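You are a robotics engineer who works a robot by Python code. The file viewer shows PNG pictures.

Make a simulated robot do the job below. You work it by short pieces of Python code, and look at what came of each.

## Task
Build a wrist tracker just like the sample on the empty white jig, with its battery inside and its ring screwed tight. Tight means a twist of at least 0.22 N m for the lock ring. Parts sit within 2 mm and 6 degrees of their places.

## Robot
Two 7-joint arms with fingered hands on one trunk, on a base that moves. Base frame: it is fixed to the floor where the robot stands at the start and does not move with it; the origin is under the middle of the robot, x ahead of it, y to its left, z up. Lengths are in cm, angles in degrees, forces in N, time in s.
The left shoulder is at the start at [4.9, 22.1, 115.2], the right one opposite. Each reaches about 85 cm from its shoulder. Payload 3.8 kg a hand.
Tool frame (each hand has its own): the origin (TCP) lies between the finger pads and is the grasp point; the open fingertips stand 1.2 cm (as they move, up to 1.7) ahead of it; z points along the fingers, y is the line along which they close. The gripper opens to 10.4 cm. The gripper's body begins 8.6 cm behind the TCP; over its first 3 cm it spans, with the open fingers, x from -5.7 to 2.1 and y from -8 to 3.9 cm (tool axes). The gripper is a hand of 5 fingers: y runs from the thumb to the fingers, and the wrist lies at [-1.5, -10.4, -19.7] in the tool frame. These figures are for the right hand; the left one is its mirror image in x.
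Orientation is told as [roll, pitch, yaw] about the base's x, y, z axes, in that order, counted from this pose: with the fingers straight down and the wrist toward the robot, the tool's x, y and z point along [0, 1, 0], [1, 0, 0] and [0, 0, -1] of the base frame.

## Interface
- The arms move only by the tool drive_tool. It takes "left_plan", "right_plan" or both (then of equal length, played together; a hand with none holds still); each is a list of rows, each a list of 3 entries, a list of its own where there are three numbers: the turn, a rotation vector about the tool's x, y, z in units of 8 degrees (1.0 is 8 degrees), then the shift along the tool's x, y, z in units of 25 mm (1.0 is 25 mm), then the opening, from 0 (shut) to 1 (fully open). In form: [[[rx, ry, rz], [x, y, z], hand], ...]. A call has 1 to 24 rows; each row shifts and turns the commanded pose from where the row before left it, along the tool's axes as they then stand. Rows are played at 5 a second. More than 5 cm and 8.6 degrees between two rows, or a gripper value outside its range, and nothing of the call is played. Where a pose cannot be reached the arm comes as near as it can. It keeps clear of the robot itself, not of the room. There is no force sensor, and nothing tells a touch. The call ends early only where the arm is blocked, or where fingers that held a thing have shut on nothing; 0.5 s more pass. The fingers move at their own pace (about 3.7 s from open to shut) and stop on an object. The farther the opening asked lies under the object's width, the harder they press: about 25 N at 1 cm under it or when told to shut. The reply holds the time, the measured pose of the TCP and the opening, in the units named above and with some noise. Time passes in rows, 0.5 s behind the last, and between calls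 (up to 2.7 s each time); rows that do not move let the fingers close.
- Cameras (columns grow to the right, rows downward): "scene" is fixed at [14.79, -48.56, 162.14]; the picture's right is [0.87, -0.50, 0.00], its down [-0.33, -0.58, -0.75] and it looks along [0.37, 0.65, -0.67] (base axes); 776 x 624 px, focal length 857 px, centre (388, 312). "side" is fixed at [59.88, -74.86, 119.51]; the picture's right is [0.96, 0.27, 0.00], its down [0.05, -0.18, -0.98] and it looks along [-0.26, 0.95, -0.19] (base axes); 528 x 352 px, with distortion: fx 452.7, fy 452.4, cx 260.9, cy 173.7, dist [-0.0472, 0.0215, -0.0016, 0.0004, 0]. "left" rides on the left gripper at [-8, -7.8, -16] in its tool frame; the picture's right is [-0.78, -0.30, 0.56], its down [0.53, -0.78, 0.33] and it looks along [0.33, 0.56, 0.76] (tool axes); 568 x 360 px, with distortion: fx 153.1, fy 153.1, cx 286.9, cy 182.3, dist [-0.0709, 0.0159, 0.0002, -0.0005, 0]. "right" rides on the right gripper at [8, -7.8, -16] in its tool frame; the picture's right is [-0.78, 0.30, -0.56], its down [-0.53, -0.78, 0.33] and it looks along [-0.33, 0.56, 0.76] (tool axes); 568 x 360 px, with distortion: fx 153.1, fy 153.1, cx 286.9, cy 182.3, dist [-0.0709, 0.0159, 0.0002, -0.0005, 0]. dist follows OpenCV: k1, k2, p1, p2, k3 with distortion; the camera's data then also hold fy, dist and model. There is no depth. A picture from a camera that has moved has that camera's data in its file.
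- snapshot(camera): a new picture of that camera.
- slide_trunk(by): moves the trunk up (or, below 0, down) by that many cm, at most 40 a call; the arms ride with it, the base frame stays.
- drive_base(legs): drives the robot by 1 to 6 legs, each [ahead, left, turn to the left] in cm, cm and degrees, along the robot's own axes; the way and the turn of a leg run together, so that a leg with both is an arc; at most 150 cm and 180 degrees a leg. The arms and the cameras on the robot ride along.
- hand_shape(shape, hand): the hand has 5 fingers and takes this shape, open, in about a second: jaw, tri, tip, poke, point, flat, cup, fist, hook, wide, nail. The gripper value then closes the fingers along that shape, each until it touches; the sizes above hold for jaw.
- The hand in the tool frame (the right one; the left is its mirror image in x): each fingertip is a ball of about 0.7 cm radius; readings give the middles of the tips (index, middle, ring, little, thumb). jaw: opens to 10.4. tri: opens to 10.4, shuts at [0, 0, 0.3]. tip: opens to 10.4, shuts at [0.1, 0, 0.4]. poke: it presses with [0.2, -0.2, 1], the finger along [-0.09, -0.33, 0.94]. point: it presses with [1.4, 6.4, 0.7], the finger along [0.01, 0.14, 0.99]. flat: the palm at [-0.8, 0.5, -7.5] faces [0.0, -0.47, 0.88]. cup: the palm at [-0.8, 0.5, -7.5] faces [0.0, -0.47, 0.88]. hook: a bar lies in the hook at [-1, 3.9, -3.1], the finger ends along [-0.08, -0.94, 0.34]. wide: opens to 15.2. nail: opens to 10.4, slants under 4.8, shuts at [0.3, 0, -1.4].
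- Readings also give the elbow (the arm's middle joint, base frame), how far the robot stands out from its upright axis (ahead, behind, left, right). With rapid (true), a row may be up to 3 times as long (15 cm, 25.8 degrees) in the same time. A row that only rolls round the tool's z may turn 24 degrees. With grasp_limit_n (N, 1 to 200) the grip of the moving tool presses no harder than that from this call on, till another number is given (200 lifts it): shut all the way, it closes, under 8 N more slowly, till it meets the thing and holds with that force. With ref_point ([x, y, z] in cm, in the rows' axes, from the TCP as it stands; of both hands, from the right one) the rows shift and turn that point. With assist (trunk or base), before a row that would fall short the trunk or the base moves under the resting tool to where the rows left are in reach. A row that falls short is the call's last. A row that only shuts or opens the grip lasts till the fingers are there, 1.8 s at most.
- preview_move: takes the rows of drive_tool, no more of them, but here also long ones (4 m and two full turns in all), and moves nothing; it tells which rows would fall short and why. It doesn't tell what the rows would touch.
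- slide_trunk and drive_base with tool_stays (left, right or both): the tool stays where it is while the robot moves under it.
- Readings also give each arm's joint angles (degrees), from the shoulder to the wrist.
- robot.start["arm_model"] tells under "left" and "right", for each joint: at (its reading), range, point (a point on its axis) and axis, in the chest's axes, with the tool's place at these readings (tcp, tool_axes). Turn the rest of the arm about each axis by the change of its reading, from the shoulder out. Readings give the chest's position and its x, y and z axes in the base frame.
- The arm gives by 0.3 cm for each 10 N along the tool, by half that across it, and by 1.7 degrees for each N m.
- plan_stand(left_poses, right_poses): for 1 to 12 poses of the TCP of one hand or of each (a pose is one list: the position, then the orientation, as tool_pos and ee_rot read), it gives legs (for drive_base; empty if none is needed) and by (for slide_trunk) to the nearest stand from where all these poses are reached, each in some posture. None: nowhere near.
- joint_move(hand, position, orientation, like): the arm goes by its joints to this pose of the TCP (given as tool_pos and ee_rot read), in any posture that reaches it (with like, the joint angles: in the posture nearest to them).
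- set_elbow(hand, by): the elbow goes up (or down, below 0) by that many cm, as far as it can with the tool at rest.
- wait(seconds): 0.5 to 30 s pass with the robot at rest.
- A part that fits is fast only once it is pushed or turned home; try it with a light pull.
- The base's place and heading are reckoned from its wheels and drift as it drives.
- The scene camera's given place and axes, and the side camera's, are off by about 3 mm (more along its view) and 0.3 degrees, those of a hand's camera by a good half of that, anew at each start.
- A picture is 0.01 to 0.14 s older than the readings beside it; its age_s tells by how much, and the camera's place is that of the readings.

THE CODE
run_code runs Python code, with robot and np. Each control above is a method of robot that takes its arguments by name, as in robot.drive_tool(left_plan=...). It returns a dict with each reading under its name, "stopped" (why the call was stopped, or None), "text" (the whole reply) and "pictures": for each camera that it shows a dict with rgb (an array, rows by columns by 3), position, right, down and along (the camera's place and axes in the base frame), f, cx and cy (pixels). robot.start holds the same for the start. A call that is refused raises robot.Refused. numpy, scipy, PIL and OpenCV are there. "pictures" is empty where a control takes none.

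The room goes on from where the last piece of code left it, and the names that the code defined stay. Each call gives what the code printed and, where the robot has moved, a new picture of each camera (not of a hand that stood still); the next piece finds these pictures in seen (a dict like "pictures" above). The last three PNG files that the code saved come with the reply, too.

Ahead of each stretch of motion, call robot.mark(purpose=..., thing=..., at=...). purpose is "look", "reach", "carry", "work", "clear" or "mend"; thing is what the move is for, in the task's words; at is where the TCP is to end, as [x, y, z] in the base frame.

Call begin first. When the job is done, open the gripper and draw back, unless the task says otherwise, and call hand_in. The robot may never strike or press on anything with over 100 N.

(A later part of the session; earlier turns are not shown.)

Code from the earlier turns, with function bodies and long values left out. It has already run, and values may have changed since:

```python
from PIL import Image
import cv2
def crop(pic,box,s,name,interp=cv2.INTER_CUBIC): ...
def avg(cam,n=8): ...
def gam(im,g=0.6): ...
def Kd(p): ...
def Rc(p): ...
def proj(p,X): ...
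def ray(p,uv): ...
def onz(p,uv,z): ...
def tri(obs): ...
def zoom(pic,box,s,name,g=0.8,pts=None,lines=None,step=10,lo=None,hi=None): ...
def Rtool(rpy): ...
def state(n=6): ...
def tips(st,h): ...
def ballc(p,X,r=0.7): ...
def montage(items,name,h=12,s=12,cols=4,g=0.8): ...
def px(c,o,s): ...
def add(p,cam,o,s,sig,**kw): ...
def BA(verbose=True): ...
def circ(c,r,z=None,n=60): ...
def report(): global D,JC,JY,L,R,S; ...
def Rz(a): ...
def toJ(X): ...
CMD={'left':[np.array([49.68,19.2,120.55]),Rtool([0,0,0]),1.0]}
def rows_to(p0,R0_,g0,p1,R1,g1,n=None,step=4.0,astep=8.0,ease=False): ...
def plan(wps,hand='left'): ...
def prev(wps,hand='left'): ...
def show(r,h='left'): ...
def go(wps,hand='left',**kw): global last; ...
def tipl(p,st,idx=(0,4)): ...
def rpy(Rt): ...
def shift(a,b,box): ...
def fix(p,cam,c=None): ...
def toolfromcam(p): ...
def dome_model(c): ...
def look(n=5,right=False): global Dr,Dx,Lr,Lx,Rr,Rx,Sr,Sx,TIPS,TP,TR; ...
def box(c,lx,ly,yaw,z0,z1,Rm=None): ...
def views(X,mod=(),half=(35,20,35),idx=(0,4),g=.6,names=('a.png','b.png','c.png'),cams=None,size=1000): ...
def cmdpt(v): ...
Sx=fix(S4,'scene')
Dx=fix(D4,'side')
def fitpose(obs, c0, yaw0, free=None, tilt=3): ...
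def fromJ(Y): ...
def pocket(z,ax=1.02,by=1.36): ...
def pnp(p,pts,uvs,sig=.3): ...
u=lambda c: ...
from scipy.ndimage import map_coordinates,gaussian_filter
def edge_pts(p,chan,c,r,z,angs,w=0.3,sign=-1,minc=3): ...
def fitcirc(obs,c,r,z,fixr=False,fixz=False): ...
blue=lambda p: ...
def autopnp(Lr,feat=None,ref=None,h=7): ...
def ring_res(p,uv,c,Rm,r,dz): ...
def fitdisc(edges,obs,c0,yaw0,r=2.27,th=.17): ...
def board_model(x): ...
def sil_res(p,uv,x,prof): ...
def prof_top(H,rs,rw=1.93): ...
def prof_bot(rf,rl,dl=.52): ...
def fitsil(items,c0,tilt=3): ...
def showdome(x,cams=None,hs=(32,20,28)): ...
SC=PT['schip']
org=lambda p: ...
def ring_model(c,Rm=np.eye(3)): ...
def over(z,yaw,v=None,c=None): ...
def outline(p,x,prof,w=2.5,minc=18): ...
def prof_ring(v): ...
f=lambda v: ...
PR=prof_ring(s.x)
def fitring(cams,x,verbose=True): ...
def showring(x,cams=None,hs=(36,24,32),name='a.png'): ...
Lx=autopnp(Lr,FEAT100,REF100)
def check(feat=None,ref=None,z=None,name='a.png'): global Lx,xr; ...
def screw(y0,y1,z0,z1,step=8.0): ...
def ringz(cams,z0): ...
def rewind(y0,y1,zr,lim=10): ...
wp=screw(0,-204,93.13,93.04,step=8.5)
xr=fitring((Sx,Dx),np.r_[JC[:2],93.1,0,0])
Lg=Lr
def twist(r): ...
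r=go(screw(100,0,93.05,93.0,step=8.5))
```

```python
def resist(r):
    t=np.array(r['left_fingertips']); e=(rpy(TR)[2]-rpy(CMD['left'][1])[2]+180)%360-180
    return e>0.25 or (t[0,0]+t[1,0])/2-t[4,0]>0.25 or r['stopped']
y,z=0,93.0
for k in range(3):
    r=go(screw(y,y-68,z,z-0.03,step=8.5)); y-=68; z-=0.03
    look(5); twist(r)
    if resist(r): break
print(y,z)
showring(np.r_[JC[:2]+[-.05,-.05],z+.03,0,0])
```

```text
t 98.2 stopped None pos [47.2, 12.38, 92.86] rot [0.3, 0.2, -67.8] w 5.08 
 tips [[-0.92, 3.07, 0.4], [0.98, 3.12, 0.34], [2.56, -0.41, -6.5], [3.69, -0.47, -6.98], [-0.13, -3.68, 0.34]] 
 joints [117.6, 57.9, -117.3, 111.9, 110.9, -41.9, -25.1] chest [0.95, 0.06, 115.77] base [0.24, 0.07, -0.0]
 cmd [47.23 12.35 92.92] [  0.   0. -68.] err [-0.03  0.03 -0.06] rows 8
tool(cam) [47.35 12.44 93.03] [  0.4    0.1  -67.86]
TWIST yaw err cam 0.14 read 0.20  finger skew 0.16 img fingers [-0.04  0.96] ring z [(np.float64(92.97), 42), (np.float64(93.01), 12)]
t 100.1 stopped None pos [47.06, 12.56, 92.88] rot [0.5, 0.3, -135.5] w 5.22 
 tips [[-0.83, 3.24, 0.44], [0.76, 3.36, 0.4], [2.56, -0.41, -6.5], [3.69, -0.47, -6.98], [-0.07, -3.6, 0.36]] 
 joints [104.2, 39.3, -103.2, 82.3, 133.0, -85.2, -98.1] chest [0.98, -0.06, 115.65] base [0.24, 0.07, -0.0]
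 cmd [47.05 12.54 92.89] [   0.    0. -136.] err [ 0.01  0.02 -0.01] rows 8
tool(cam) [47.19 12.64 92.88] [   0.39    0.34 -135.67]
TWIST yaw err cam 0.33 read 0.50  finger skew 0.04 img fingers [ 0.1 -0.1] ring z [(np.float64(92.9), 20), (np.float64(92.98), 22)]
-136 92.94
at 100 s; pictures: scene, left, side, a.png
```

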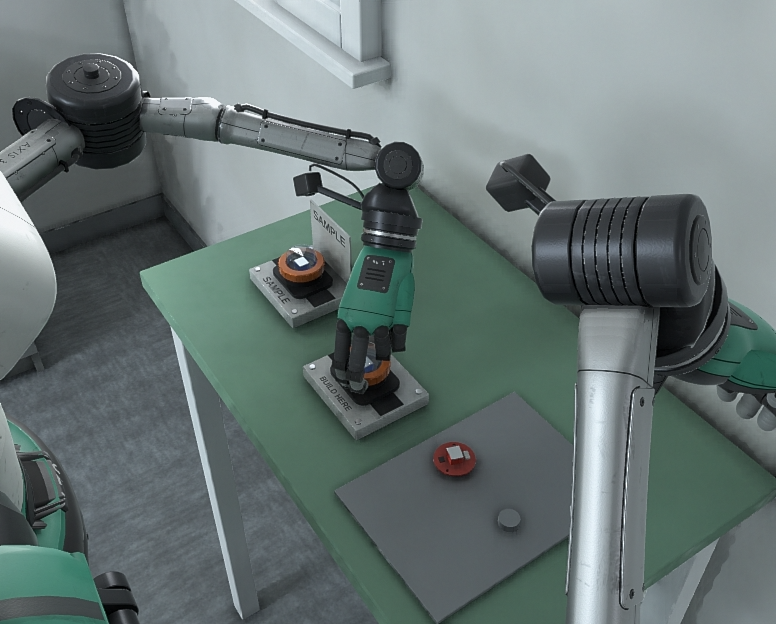

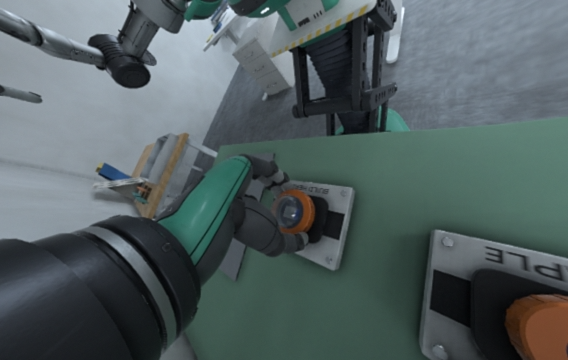

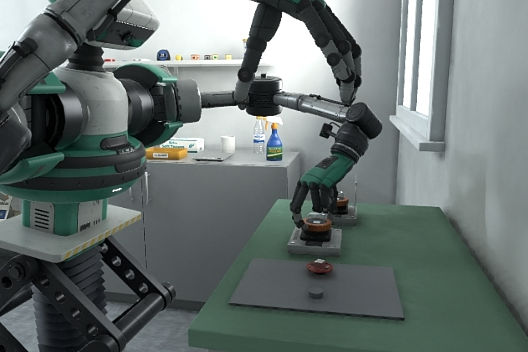

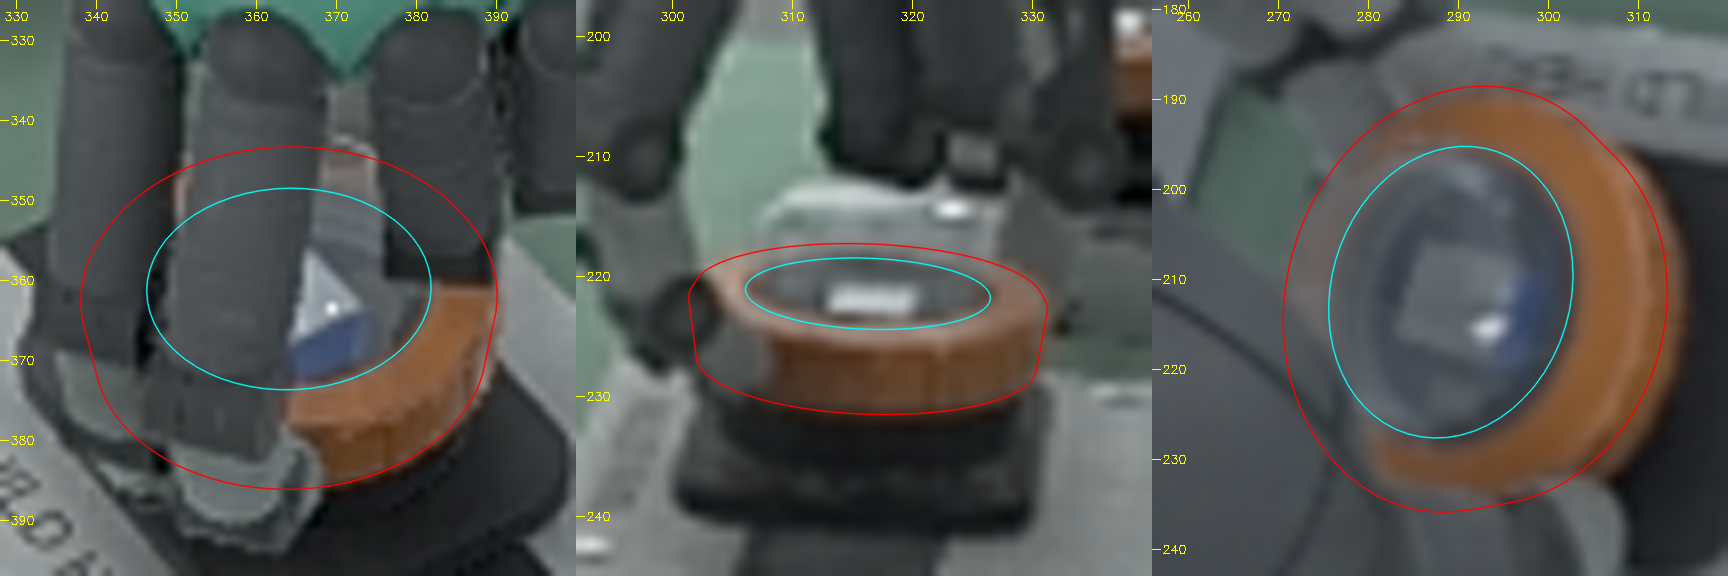

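```python
HIST=[]
def unwrap(p,a0,a1,zt,c=None):
    c=JC[:2]+[-.04,-.04] if c is None else c
    A=np.radians(np.arange(a0,a1,0.125)); Z=np.linspace(zt+.1,zt-1.25,60)
    X=np.stack([np.tile(c[0]+2.95*np.cos(A),len(Z)),np.tile(c[1]+2.95*np.sin(A),len(Z)),np.repeat(Z,len(A))],1)
    uv=proj(p,X)
    return np.stack([map_coordinates(p['rgb'][...,k],[uv[:,1]-.5,uv[:,0]-.5],order=3).reshape(len(Z),len(A)) for k in range(3)],2)
def strips(name='b.png',n=8):
    rows=[]
    for yy,s_,d_,l_ in HIST[-n:]:
        u=unwrap(s_,180,320,92.93); u=np.clip(gam(u*1.6,.8),0,255).astype(np.uint8)
        ch=unwrap(s_,180,320,92.93)[...,0]; hp=gaussian_filter(ch,(4,2))-gaussian_filter(ch,(4,50)); hp=np.clip(128+hp*14,0,255).astype(np.uint8)
        u=np.ascontiguousarray(np.vstack([u,np.repeat(hp[...,None],3,2),np.zeros((4,u.shape[1],3),np.uint8)]))
        cv2.putText(u,str(yy),(2,14),0,.5,(255,255,0),1); rows.append(u)
    Image.fromarray(np.vstack(rows)).save(name)
look(10); HIST.append((y,Sx,Dx,Lx))
for k in range(3):
    r=go(screw(y,y-4,z,z-0.002)); y-=4
    look(10); twist(r); HIST.append((y,Sx,Dx,Lx))
strips()
Image.fromarray(np.hstack([zoom(h[3],(258,172,322,248),6,None,g=.7) for h in HIST[-4:]])).save('c.png')
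```

```text
tool(cam) [47.19 12.64 92.88] [   0.39    0.34 -135.67]
t 100.8 stopped None pos [47.06, 12.59, 92.87] rot [0.3, 0.2, -139.9] w 5.22 
 tips [[-0.83, 3.24, 0.44], [0.76, 3.36, 0.4], [2.56, -0.41, -6.5], [3.69, -0.47, -6.98], [-0.07, -3.6, 0.36]] 
 joints [104.5, 37.4, -104.2, 80.4, 133.4, -87.4, -102.0] chest [0.96, -0.03, 115.81] base [0.24, 0.07, -0.0]
 cmd [47.04 12.56 92.89] [   0.    0. -140.] err [ 0.02  0.03 -0.02] rows 1
tool(cam) [47.08 12.65 92.84] [   0.31    0.3  -139.81]
TWIST yaw err cam 0.19 read 0.10  finger skew 0.04 img fingers [0.13 0.01] ring z [(np.float64(92.9), 22), (np.float64(92.99), 23)]
t 101.5 stopped None pos [46.98, 12.76, 92.89] rot [0.4, 0.1, -143.6] w 5.2 
 tips [[-0.83, 3.24, 0.44], [0.76, 3.36, 0.4], [2.56, -0.41, -6.5], [3.69, -0.47, -6.98], [-0.02, -3.6, 0.24]] 
 joints [104.1, 36.2, -103.8, 79.1, 133.0, -89.8, -104.9] chest [1.0, -0.03, 115.81] base [0.24, 0.07, -0.0]
 cmd [47.04 12.58 92.89] [   0.    0. -144.] err [-0.06  0.18  0.  ] rows 1
tool(cam) [47.13 12.62 92.93] [   0.32    0.08 -143.64]
TWIST yaw err cam 0.36 read 0.40  finger skew -0.01 img fingers [ 0.13 -0.19] ring z [(np.float64(92.92), 27), (np.float64(92.98), 24)]
t 102.1 stopped None pos [47.01, 12.78, 92.89] rot [0.3, 0.1, -147.9] w 5.16 
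 tips [[-1.01, 3.25, 0.51], [0.76, 3.36, 0.4], [2.56, -0.41, -6.5], [3.69, -0.47, -6.98], [-0.02, -3.6, 0.24]] 
 joints [103.8, 34.8, -103.4, 77.7, 132.3, -92.4, -108.2] chest [0.99, -0.04, 115.81] base [0.24, 0.07, -0.0]
 cmd [47.04 12.59 92.89] [   0.    0. -148.] err [-0.03  0.19  0.  ] rows 1
tool(cam) [47.21 12.69 92.81] [   0.3     0.16 -147.99]
TWIST yaw err cam 0.01 read 0.10  finger skew -0.10 img fingers [-0.08 -0.17] ring z [(np.float64(92.91), 27), (np.float64(92.98), 25)]
at 102 s; pictures: scene, left, side, b.png, c.png
```

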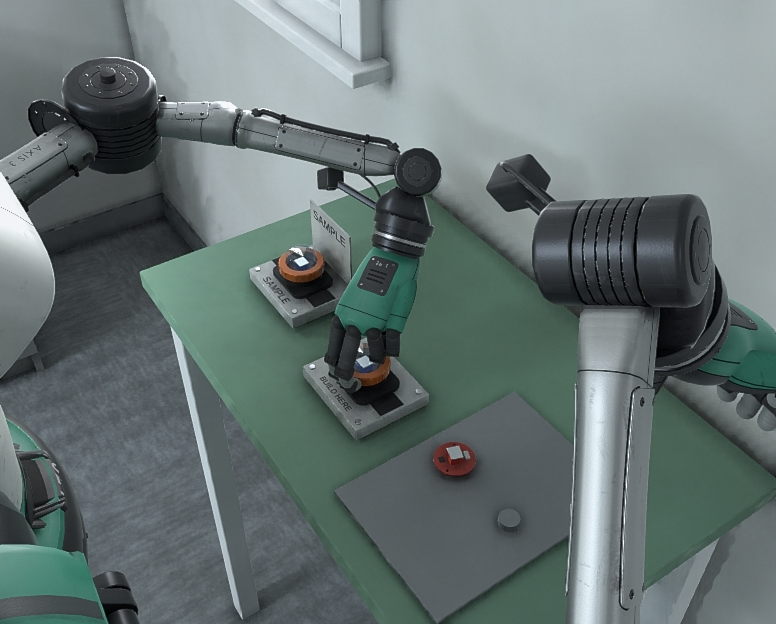

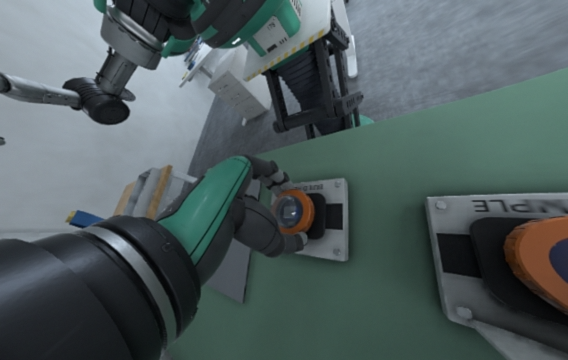

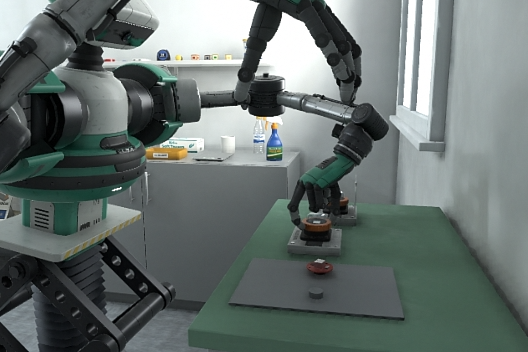

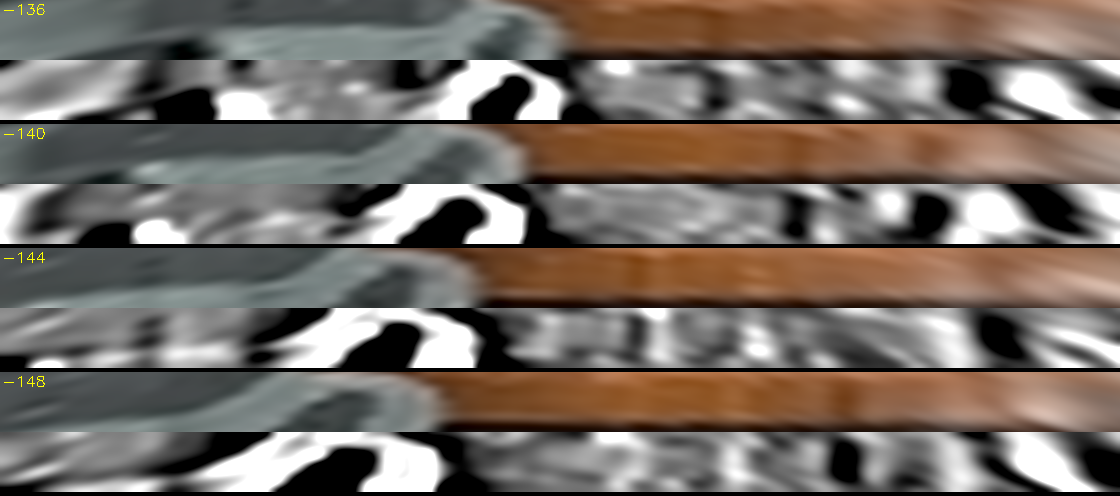

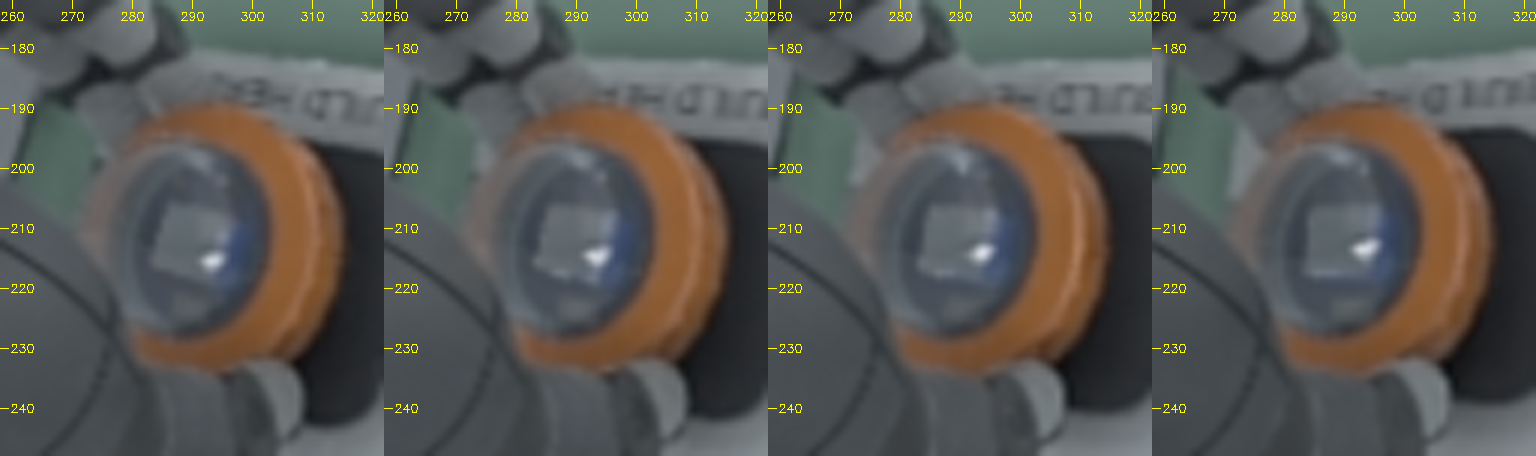

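```python
for k in range(2):
    r=go(screw(y,y-28,z,z-0.012)); y-=28; z-=0.012
    look(10); twist(r); HIST.append((y,Sx,Dx,Lx))
    t=np.array(r['left_fingertips']); e=(rpy(TR)[2]-rpy(CMD['left'][1])[2]+180)%360-180
    if e>0.5 or (t[0,0]+t[1,0])/2-t[4,0]>0.3 or r['stopped']: break
strips()
Image.fromarray(np.hstack([zoom(h[3],(258,172,322,248),6,None,g=.7) for h in HIST[-4:]])).save('c.png')
```

```text
t 103.2 stopped None pos [47.11, 12.57, 92.9] rot [0.2, -0.2, -175.9] w 5.2 
 tips [[-0.9, 3.25, 0.38], [0.97, 3.35, 0.41], [2.56, -0.41, -6.5], [3.69, -0.47, -6.98], [-0.15, -3.52, 0.36]] 
 joints [103.3, 26.3, -103.4, 71.6, 126.2, -105.9, -130.1] chest [0.96, 0.04, 115.79] base [0.24, 0.07, -0.0]
 cmd [47.07 12.7  92.88] [   0.    0. -176.] err [ 0.04 -0.13  0.02] rows 4
tool(cam) [47.21 12.8  92.89] [   0.28   -0.07 -176.05]
TWIST yaw err cam -0.05 read 0.10  finger skew 0.18 img fingers [-0.21 -0.14] ring z [(np.float64(92.92), 50), (np.float64(92.97), 28)]
t 104.3 stopped None pos [47.27, 12.77, 92.92] rot [0.3, -0.2, 156.4] w 5.17 
 tips [[-0.9, 3.25, 0.38], [0.97, 3.35, 0.41], [2.56, -0.41, -6.5], [3.69, -0.47, -6.98], [-0.15, -3.52, 0.36]] 
 joints [104.2, 21.4, -104.6, 72.7, 116.5, -113.4, -151.9] chest [0.96, 0.01, 115.77] base [0.24, 0.07, -0.0]
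 cmd [47.15 12.79 92.87] [  0.   0. 156.] err [ 0.12 -0.02  0.05] rows 4
tool(cam) [47.38 12.76 92.89] [  0.37  -0.15 156.25]
TWIST yaw err cam 0.25 read 0.40  finger skew 0.18 img fingers [-0.32  0.2 ] ring z [(np.float64(92.9), 58), (np.float64(92.97), 23)]
at 104 s; pictures: scene, left, side, b.png, c.png
```

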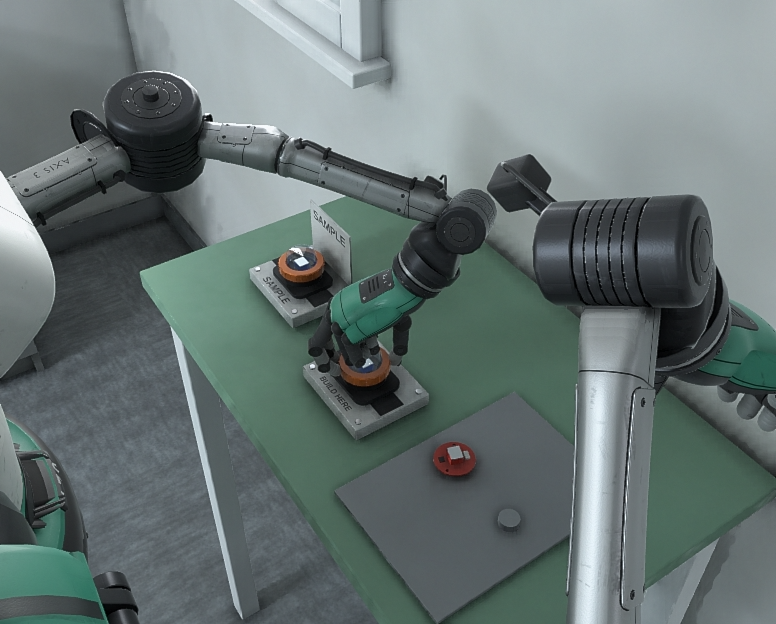

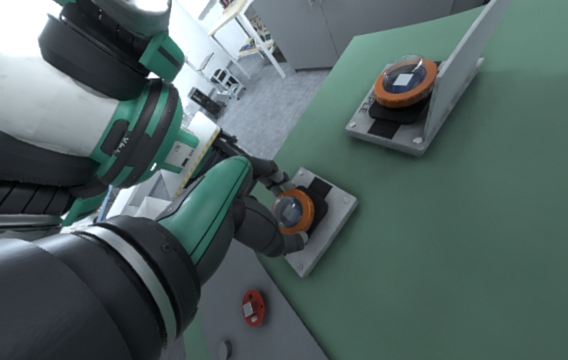

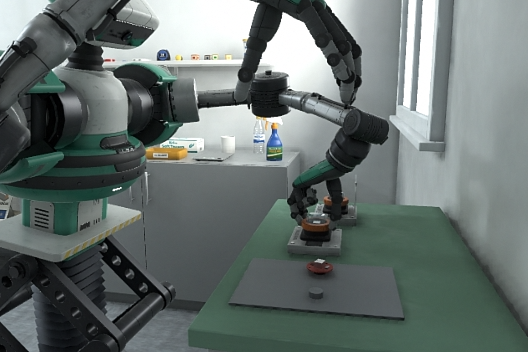

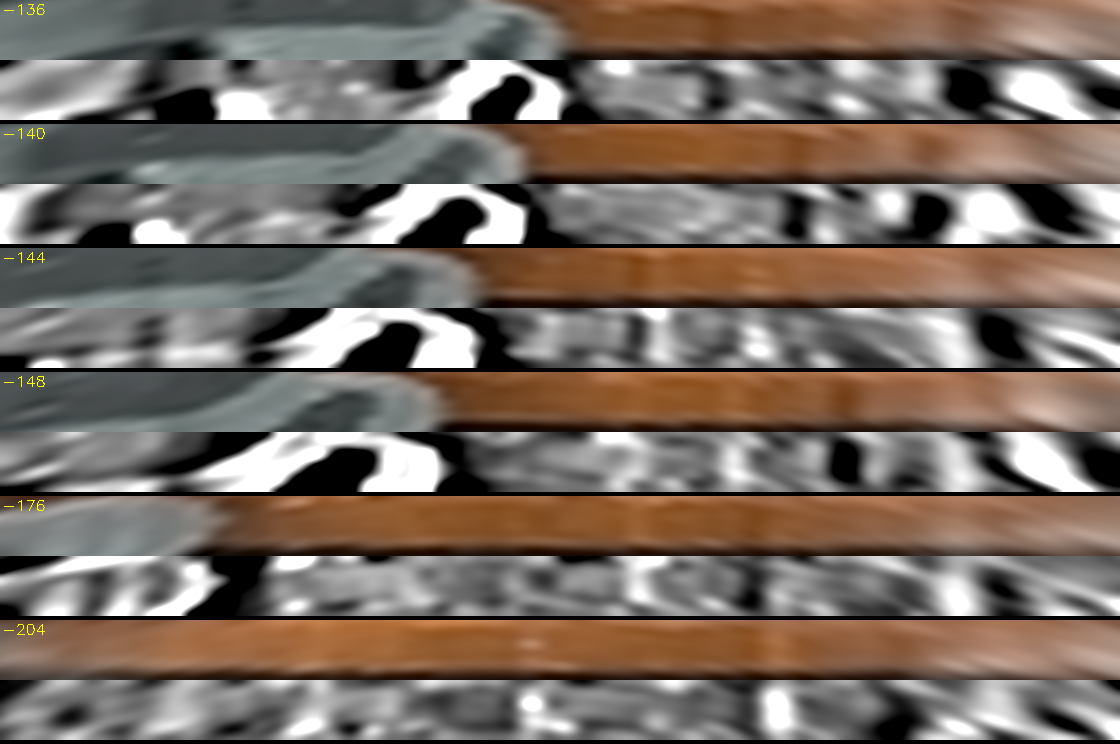

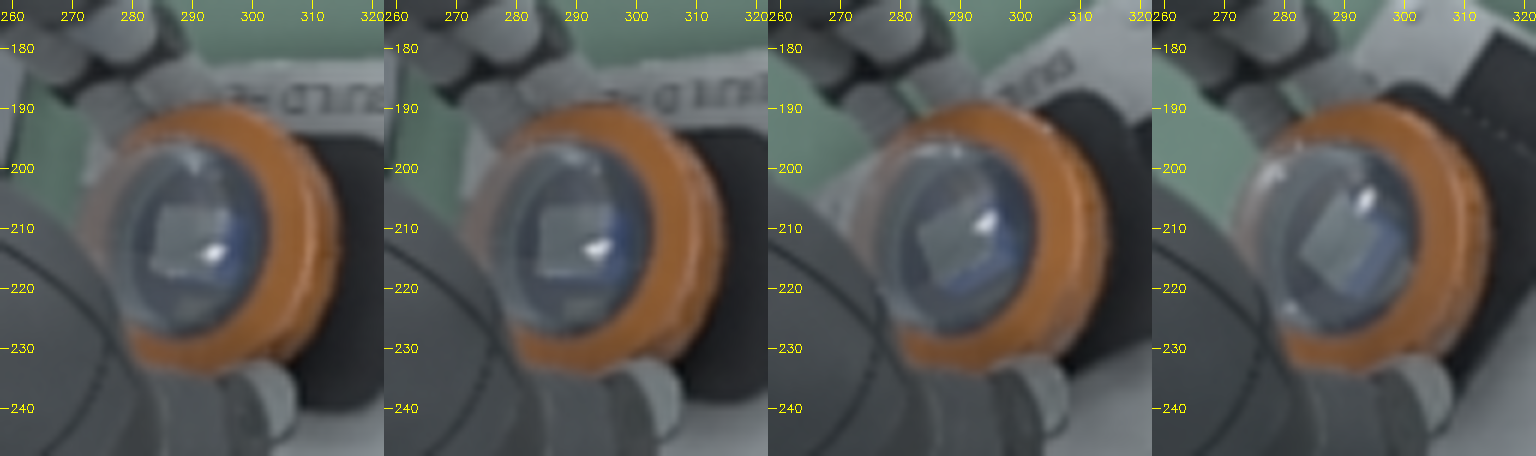

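```python
prev(screw(y,y-16,z,z))
for k in range(2):
    r=go(screw(y,y-8,z,z-0.003)); y-=8; z-=0.003
    look(10); twist(r); HIST.append((y,Sx,Dx,Lx))
strips(n=4)
Image.fromarray(np.hstack([zoom(h[1],(332,338,396,394),6,None,g=.7) for h in HIST[-4:]])).save('c.png')
```

```text
2 every row is in reach
left fingertips at the last pose, as now bent (base frame): [[45.2, 15.5, 92.6], [44.1, 14.1, 92.6], [45.9, 10.5, 99.5], [45.2, 9.5, 100.0], [49.9, 10.5, 92.7]]
t 104.8 stopped None pos [47.3, 12.77, 92.94] rot [0.1, 0.0, 148.2] w 5.17 
 tips [[-0.9, 3.25, 0.38], [0.97, 3.35, 0.41], [2.56, -0.41, -6.5], [3.69, -0.47, -6.98], [-0.02, -3.46, 0.37]] 
 joints [106.9, 20.1, -108.2, 74.6, 115.5, -112.7, -158.7] chest [0.98, 0.03, 115.76] base [0.24, 0.07, -0.0]
 cmd [47.18 12.81 92.86] [  0.   0. 148.] err [ 0.12 -0.04  0.08] rows 1
tool(cam) [47.3  12.67 92.81] [  0.25   0.21 148.21]
TWIST yaw err cam 0.21 read 0.20  finger skew 0.05 img fingers [-0.29  0.26] ring z [(np.float64(92.89), 52), (np.float64(92.96), 21)]
t 105.4 stopped None pos [47.32, 12.78, 92.9] rot [0.2, 0.2, 140.2] w 5.16 
 tips [[-0.93, 3.22, 0.49], [0.97, 3.35, 0.41], [2.56, -0.41, -6.5], [3.69, -0.47, -6.98], [-0.02, -3.46, 0.37]] 
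 joints [107.2, 19.9, -108.1, 76.7, 111.8, -113.4, -164.7] chest [0.97, 0.02, 115.76] base [0.24, 0.07, -0.0]
 cmd [47.21 12.82 92.86] [  0.   0. 140.] err [ 0.11 -0.04  0.04] rows 1
tool(cam) [47.3  12.8  92.82] [  0.24   0.26 140.19]
TWIST yaw err cam 0.19 read 0.20  finger skew 0.04 img fingers [-0.23  0.11] ring z [(np.float64(92.89), 54), (np.float64(92.95), 18)]
at 105 s; pictures: scene, left, side, b.png, c.png
```

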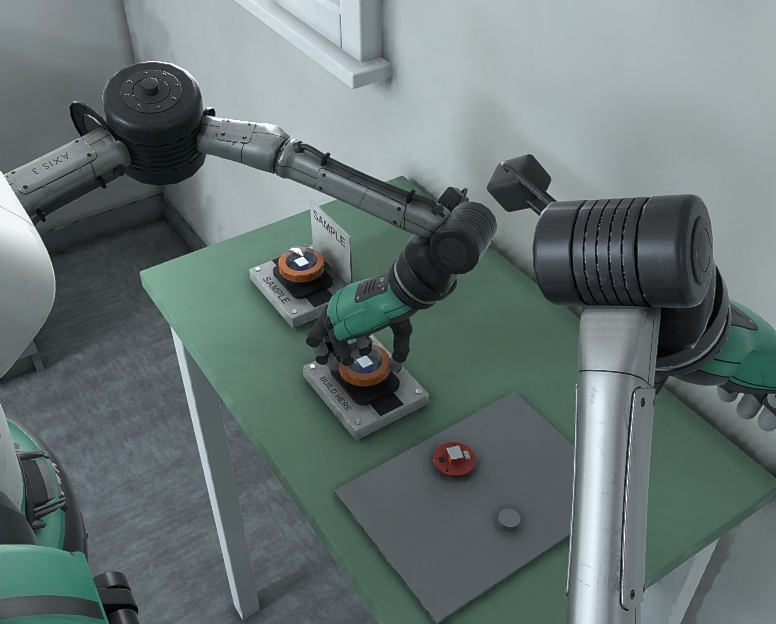

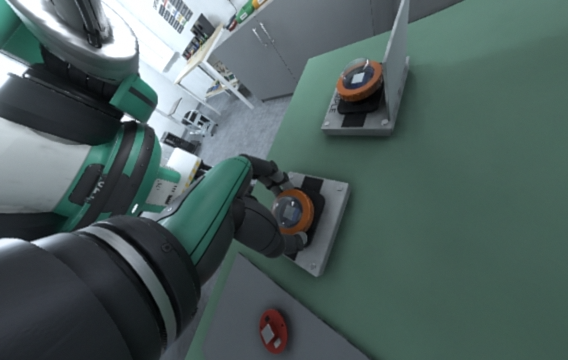

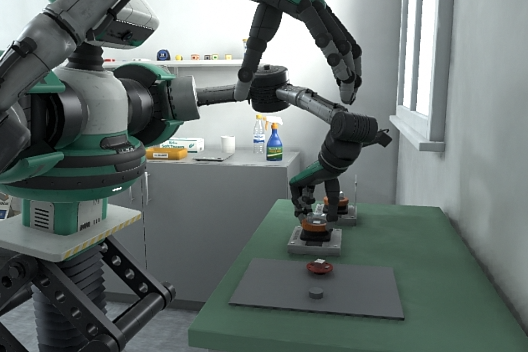

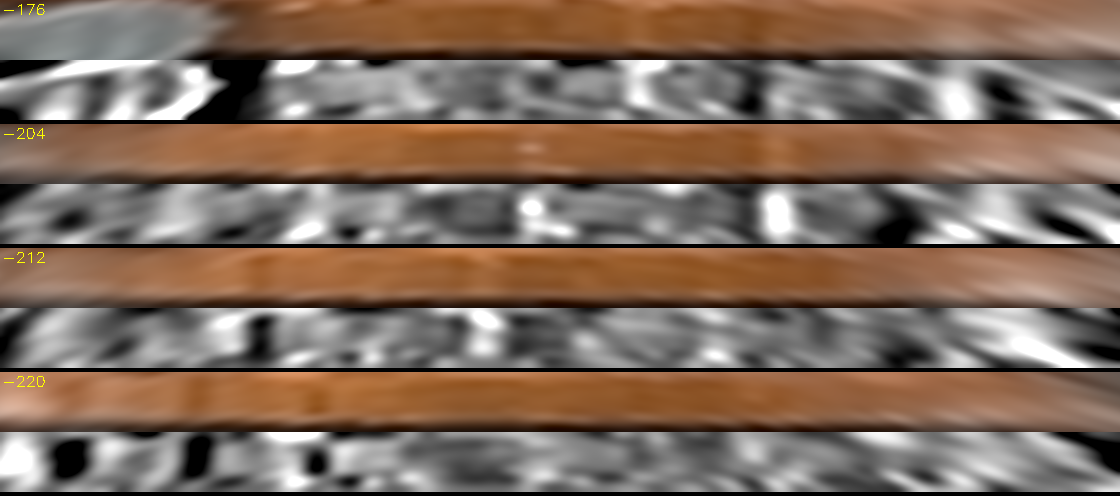

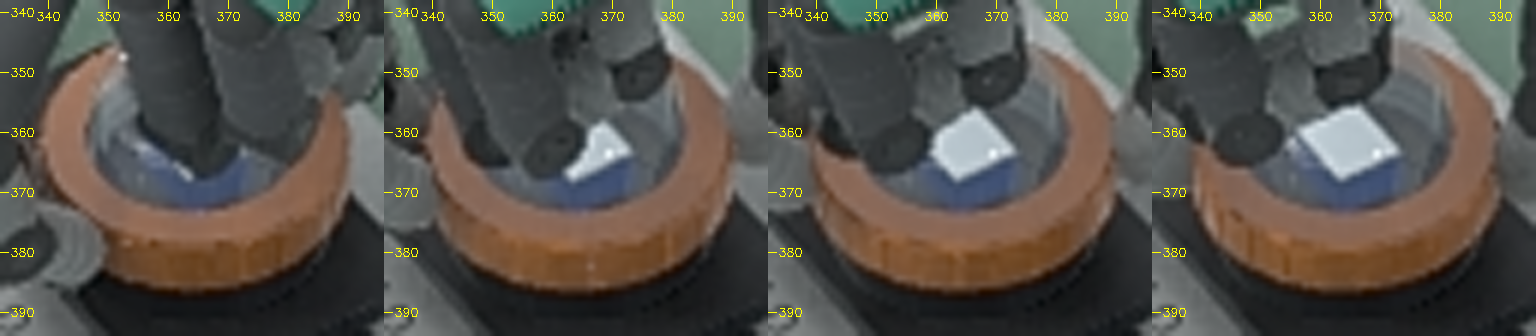

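```python
def ringz2(cams,c,z0):
    x=np.r_[c,z0,0,0]; out=[]
    for p in cams:
        uv=outline(p,x,PR,w=2)
        zs=np.arange(z0-.4,z0+.4,.01); cost=[np.sum(np.log1p((sil_res(p,uv,np.r_[x[:2],z,0,0],PR)[0]/.3)**2)) for z in zs]
        out.append((round(zs[np.argmin(cost)],2),len(uv)))
    return out
print('sample',SC,ringz2((S,D),SC[:2]+[-.04,-.03],92.9))
r=rewind(-220,60,92.92)
y,z=60,92.92
look(8); Lg=Lr; twist(r); HIST=[(y,Sx,Dx,Lx)]
for k in range(2):
    r=go(screw(y,y-30,z,z-0.013)); y-=30; z-=0.013
    look(8); twist(r); HIST.append((y,Sx,Dx,Lx))
    t=np.array(r['left_fingertips']); e=(rpy(TR)[2]-rpy(CMD['left'][1])[2]+180)%360-180
    if e>0.5 or (t[0,0]+t[1,0])/2-t[4,0]>0.3 or r['stopped']: break
strips(n=4)
Image.fromarray(np.hstack([zoom(h[3],(258,172,322,248),6,None,g=.7) for h in HIST[-4:]])).save('c.png')
```

```text
sample [48.99 32.76 92.81] [(np.float64(92.86), 58), (np.float64(92.94), 23)]
22 every row is in reach
left fingertips at the last pose, as now bent (base frame): [[49.6, 14.7, 92.7], [48.1, 15.7, 92.7], [44.9, 13.3, 99.6], [43.8, 13.8, 100.1], [45.5, 9.4, 92.8]]
t 110.3 stopped None pos [47.16, 12.41, 93.09] rot [0.2, 0.2, 60.3] w 7.84 
 tips [[-0.85, 4.71, 0.4], [0.86, 4.68, 0.32], [2.47, -0.73, -5.59], [3.74, -0.81, -6.17], [0.05, -4.8, 0.32]] 
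 joints [117.9, 28.5, -114.5, 110.7, 77.5, -98.5, 139.1] chest [0.87, 0.06, 115.57] base [0.24, 0.07, -0.0]
 cmd [47.28 12.59 92.92] [ 0.  0. 60.] err [-0.12 -0.18  0.17] rows 22
t 112.6 stopped None pos [47.56, 12.54, 93.04] rot [0.2, 0.2, 60.1] w 5.16 
 tips [[-0.85, 3.06, 0.4], [0.82, 3.43, 0.38], [2.5, -0.75, -6.12], [3.65, -0.7, -6.77], [0.04, -3.53, 0.28]] 
 joints [117.7, 28.6, -114.6, 110.3, 77.3, -98.2, 138.4] chest [0.89, 0.02, 115.57] base [0.24, 0.07, -0.0]
 cmd [47.49 12.7  92.87] [ 0.  0. 60.] err [ 0.07 -0.16  0.17] rows 4
tool(cam) [47.74 12.44 93.05] [ 0.3   0.32 60.1 ]
TWIST yaw err cam 0.10 read 0.10  finger skew -0.06 img fingers [0. 0.] ring z [(np.float64(92.89), 53), (np.float64(92.95), 18)]
t 113.9 stopped None pos [47.49, 12.43, 92.98] rot [0.2, 0.1, 30.2] w 5.11 
 tips [[-0.81, 3.17, 0.4], [0.89, 3.4, 0.39], [2.48, -0.48, -6.51], [3.68, -0.59, -7.03], [-0.1, -3.61, 0.29]] 
 joints [120.5, 37.8, -117.7, 121.2, 64.1, -84.1, 115.8] chest [0.89, 0.07, 115.89] base [0.24, 0.07, -0.0]
 cmd [47.52 12.58 92.86] [ 0.  0. 30.] err [-0.03 -0.15  0.12] rows 4
tool(cam) [47.67 12.35 93.01] [ 0.18  0.09 30.18]
TWIST yaw err cam 0.18 read 0.20  finger skew 0.14 img fingers [-0.12  0.22] ring z [(np.float64(92.88), 38), (np.float64(92.95), 24)]
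t 115.1 stopped None pos [47.17, 12.21, 92.93] rot [0.5, 0.0, 0.2] w 5.1 
 tips [[-0.87, 2.98, 0.43], [0.74, 3.17, 0.28], [2.58, -0.48, -6.6], [3.73, -0.63, -7.04], [0.09, -3.66, 0.23]] 
 joints [123.5, 48.8, -121.1, 126.8, 57.7, -64.9, 87.4] chest [0.97, -0.05, 115.73] base [0.24, 0.07, -0.0]
 cmd [47.48 12.46 92.84] [0. 0. 0.] err [-0.31 -0.25  0.09] rows 4
tool(cam) [47.62 12.33 92.95] [0.41 0.14 0.02]
TWIST yaw err cam 0.02 read 0.20  finger skew -0.15 img fingers [0.76 0.  ] ring z [(np.float64(92.89), 58), (np.float64(92.95), 27)]
at 115 s; pictures: scene, left, side, b.png, c.png
```

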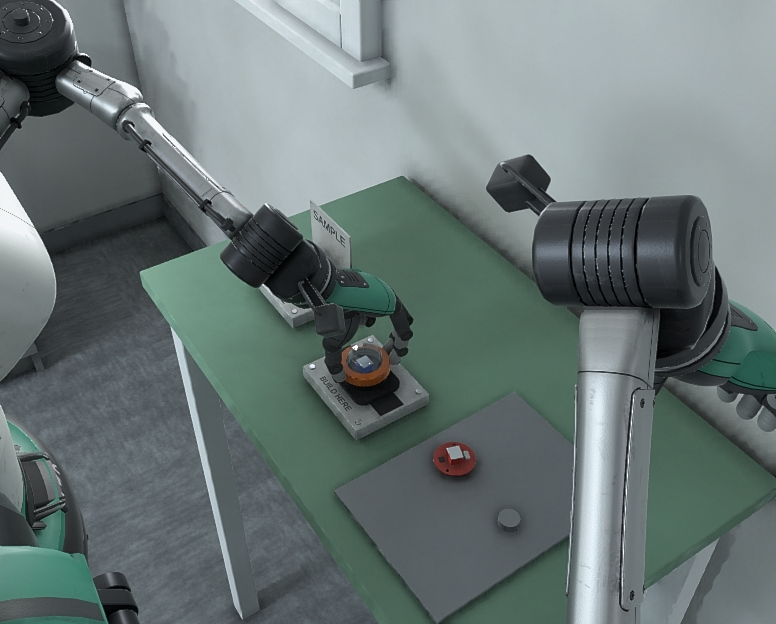

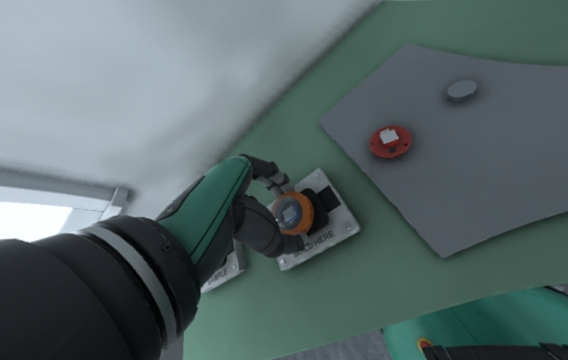

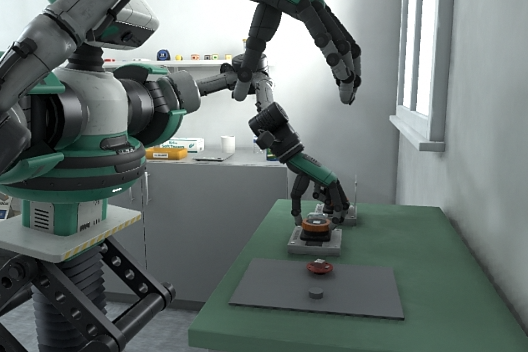

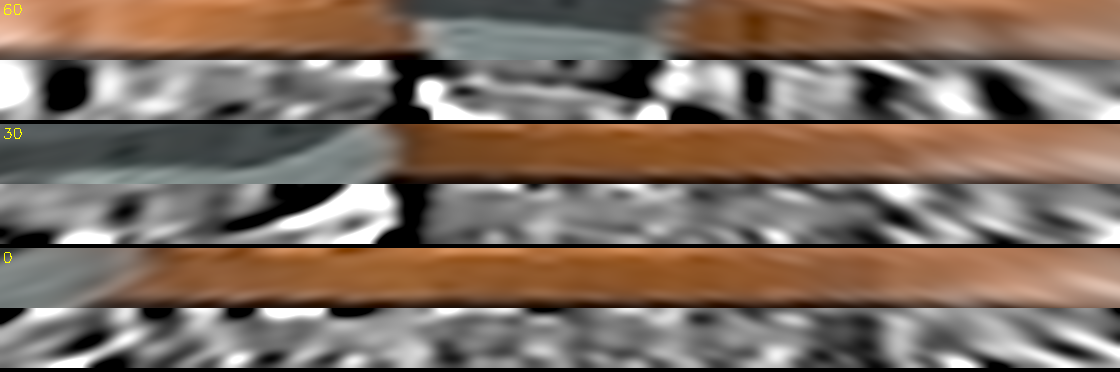

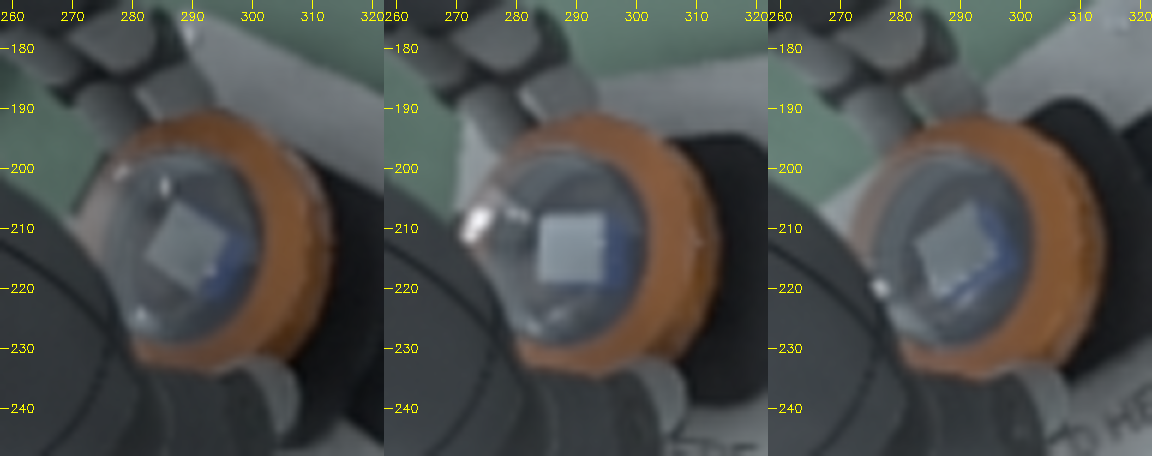

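```python
for d_ in (5,5):
    r=go(screw(y,y-d_,z,z)); y-=d_
    look(10); twist(r); HIST.append((y,Sx,Dx,Lx)); q=autopnp(Lr); print('   pnp yaw err',rpy(q['tr'])[2]-y)
strips(n=5)
Image.fromarray(np.vstack([np.hstack([zoom(h[1],(332,338,396,394),8,None,g=.7) for h in HIST[-3:]]),np.hstack([zoom(h[3],(258,172,322,248),8,None,g=.7) for h in HIST[-3:]])])).save('c.png')
```

```text
t 115.8 stopped None pos [47.17, 12.2, 92.89] rot [0.0, 0.0, -5.1] w 5.1 
 tips [[-0.87, 2.98, 0.43], [0.74, 3.17, 0.28], [2.58, -0.48, -6.6], [3.73, -0.63, -7.04], [0.04, -3.62, 0.25]] 
 joints [123.8, 50.6, -122.3, 126.8, 57.6, -60.4, 82.0] chest [0.98, 0.02, 115.82] base [0.24, 0.07, -0.0]
 cmd [47.47 12.44 92.84] [ 0.  0. -5.] err [-0.3  -0.24  0.05] rows 1
tool(cam) [47.59 12.3  93.07] [ 0.05  0.03 -5.06]
TWIST yaw err cam -0.06 read -0.10  finger skew -0.11 img fingers [0.49 0.15] ring z [(np.float64(92.89), 60), (np.float64(92.93), 25)]
features 8 pnp [ 0.09  0.07  0.06 -0.04 -0.05 -0.06] rms 0.21865962342684836
 tool by pnp [47.55 12.27 92.95] [ 0.03  0.05 -5.14]
   pnp yaw err -0.14481623655309495
t 116.3 stopped None pos [47.14, 12.19, 92.9] rot [0.1, 0.2, -9.6] w 5.1 
 tips [[-0.87, 2.98, 0.43], [0.74, 3.17, 0.28], [2.58, -0.48, -6.6], [3.73, -0.63, -7.04], [-0.15, -3.68, 0.28]] 
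 joints [123.8, 52.0, -122.5, 126.6, 58.5, -57.3, 76.3] chest [0.93, 0.06, 115.82] base [0.24, 0.07, -0.0]
 cmd [47.45 12.43 92.84] [  0.   0. -10.] err [-0.31 -0.24  0.06] rows 1
tool(cam) [47.58 12.33 92.91] [ 0.17  0.15 -9.7 ]
TWIST yaw err cam 0.30 read 0.40  finger skew 0.08 img fingers [0.45 0.2 ] ring z [(np.float64(92.88), 65), (np.float64(92.93), 24)]
features 8 pnp [ 0.05 -0.04 -0.08  0.03 -0.01  0.01] rms 0.18866802580236694
 tool by pnp [47.53 12.25 92.95] [ 0.17  0.17 -9.68]
   pnp yaw err 0.31735604167674936
at 116 s; pictures: scene, left, side, b.png, c.png
```

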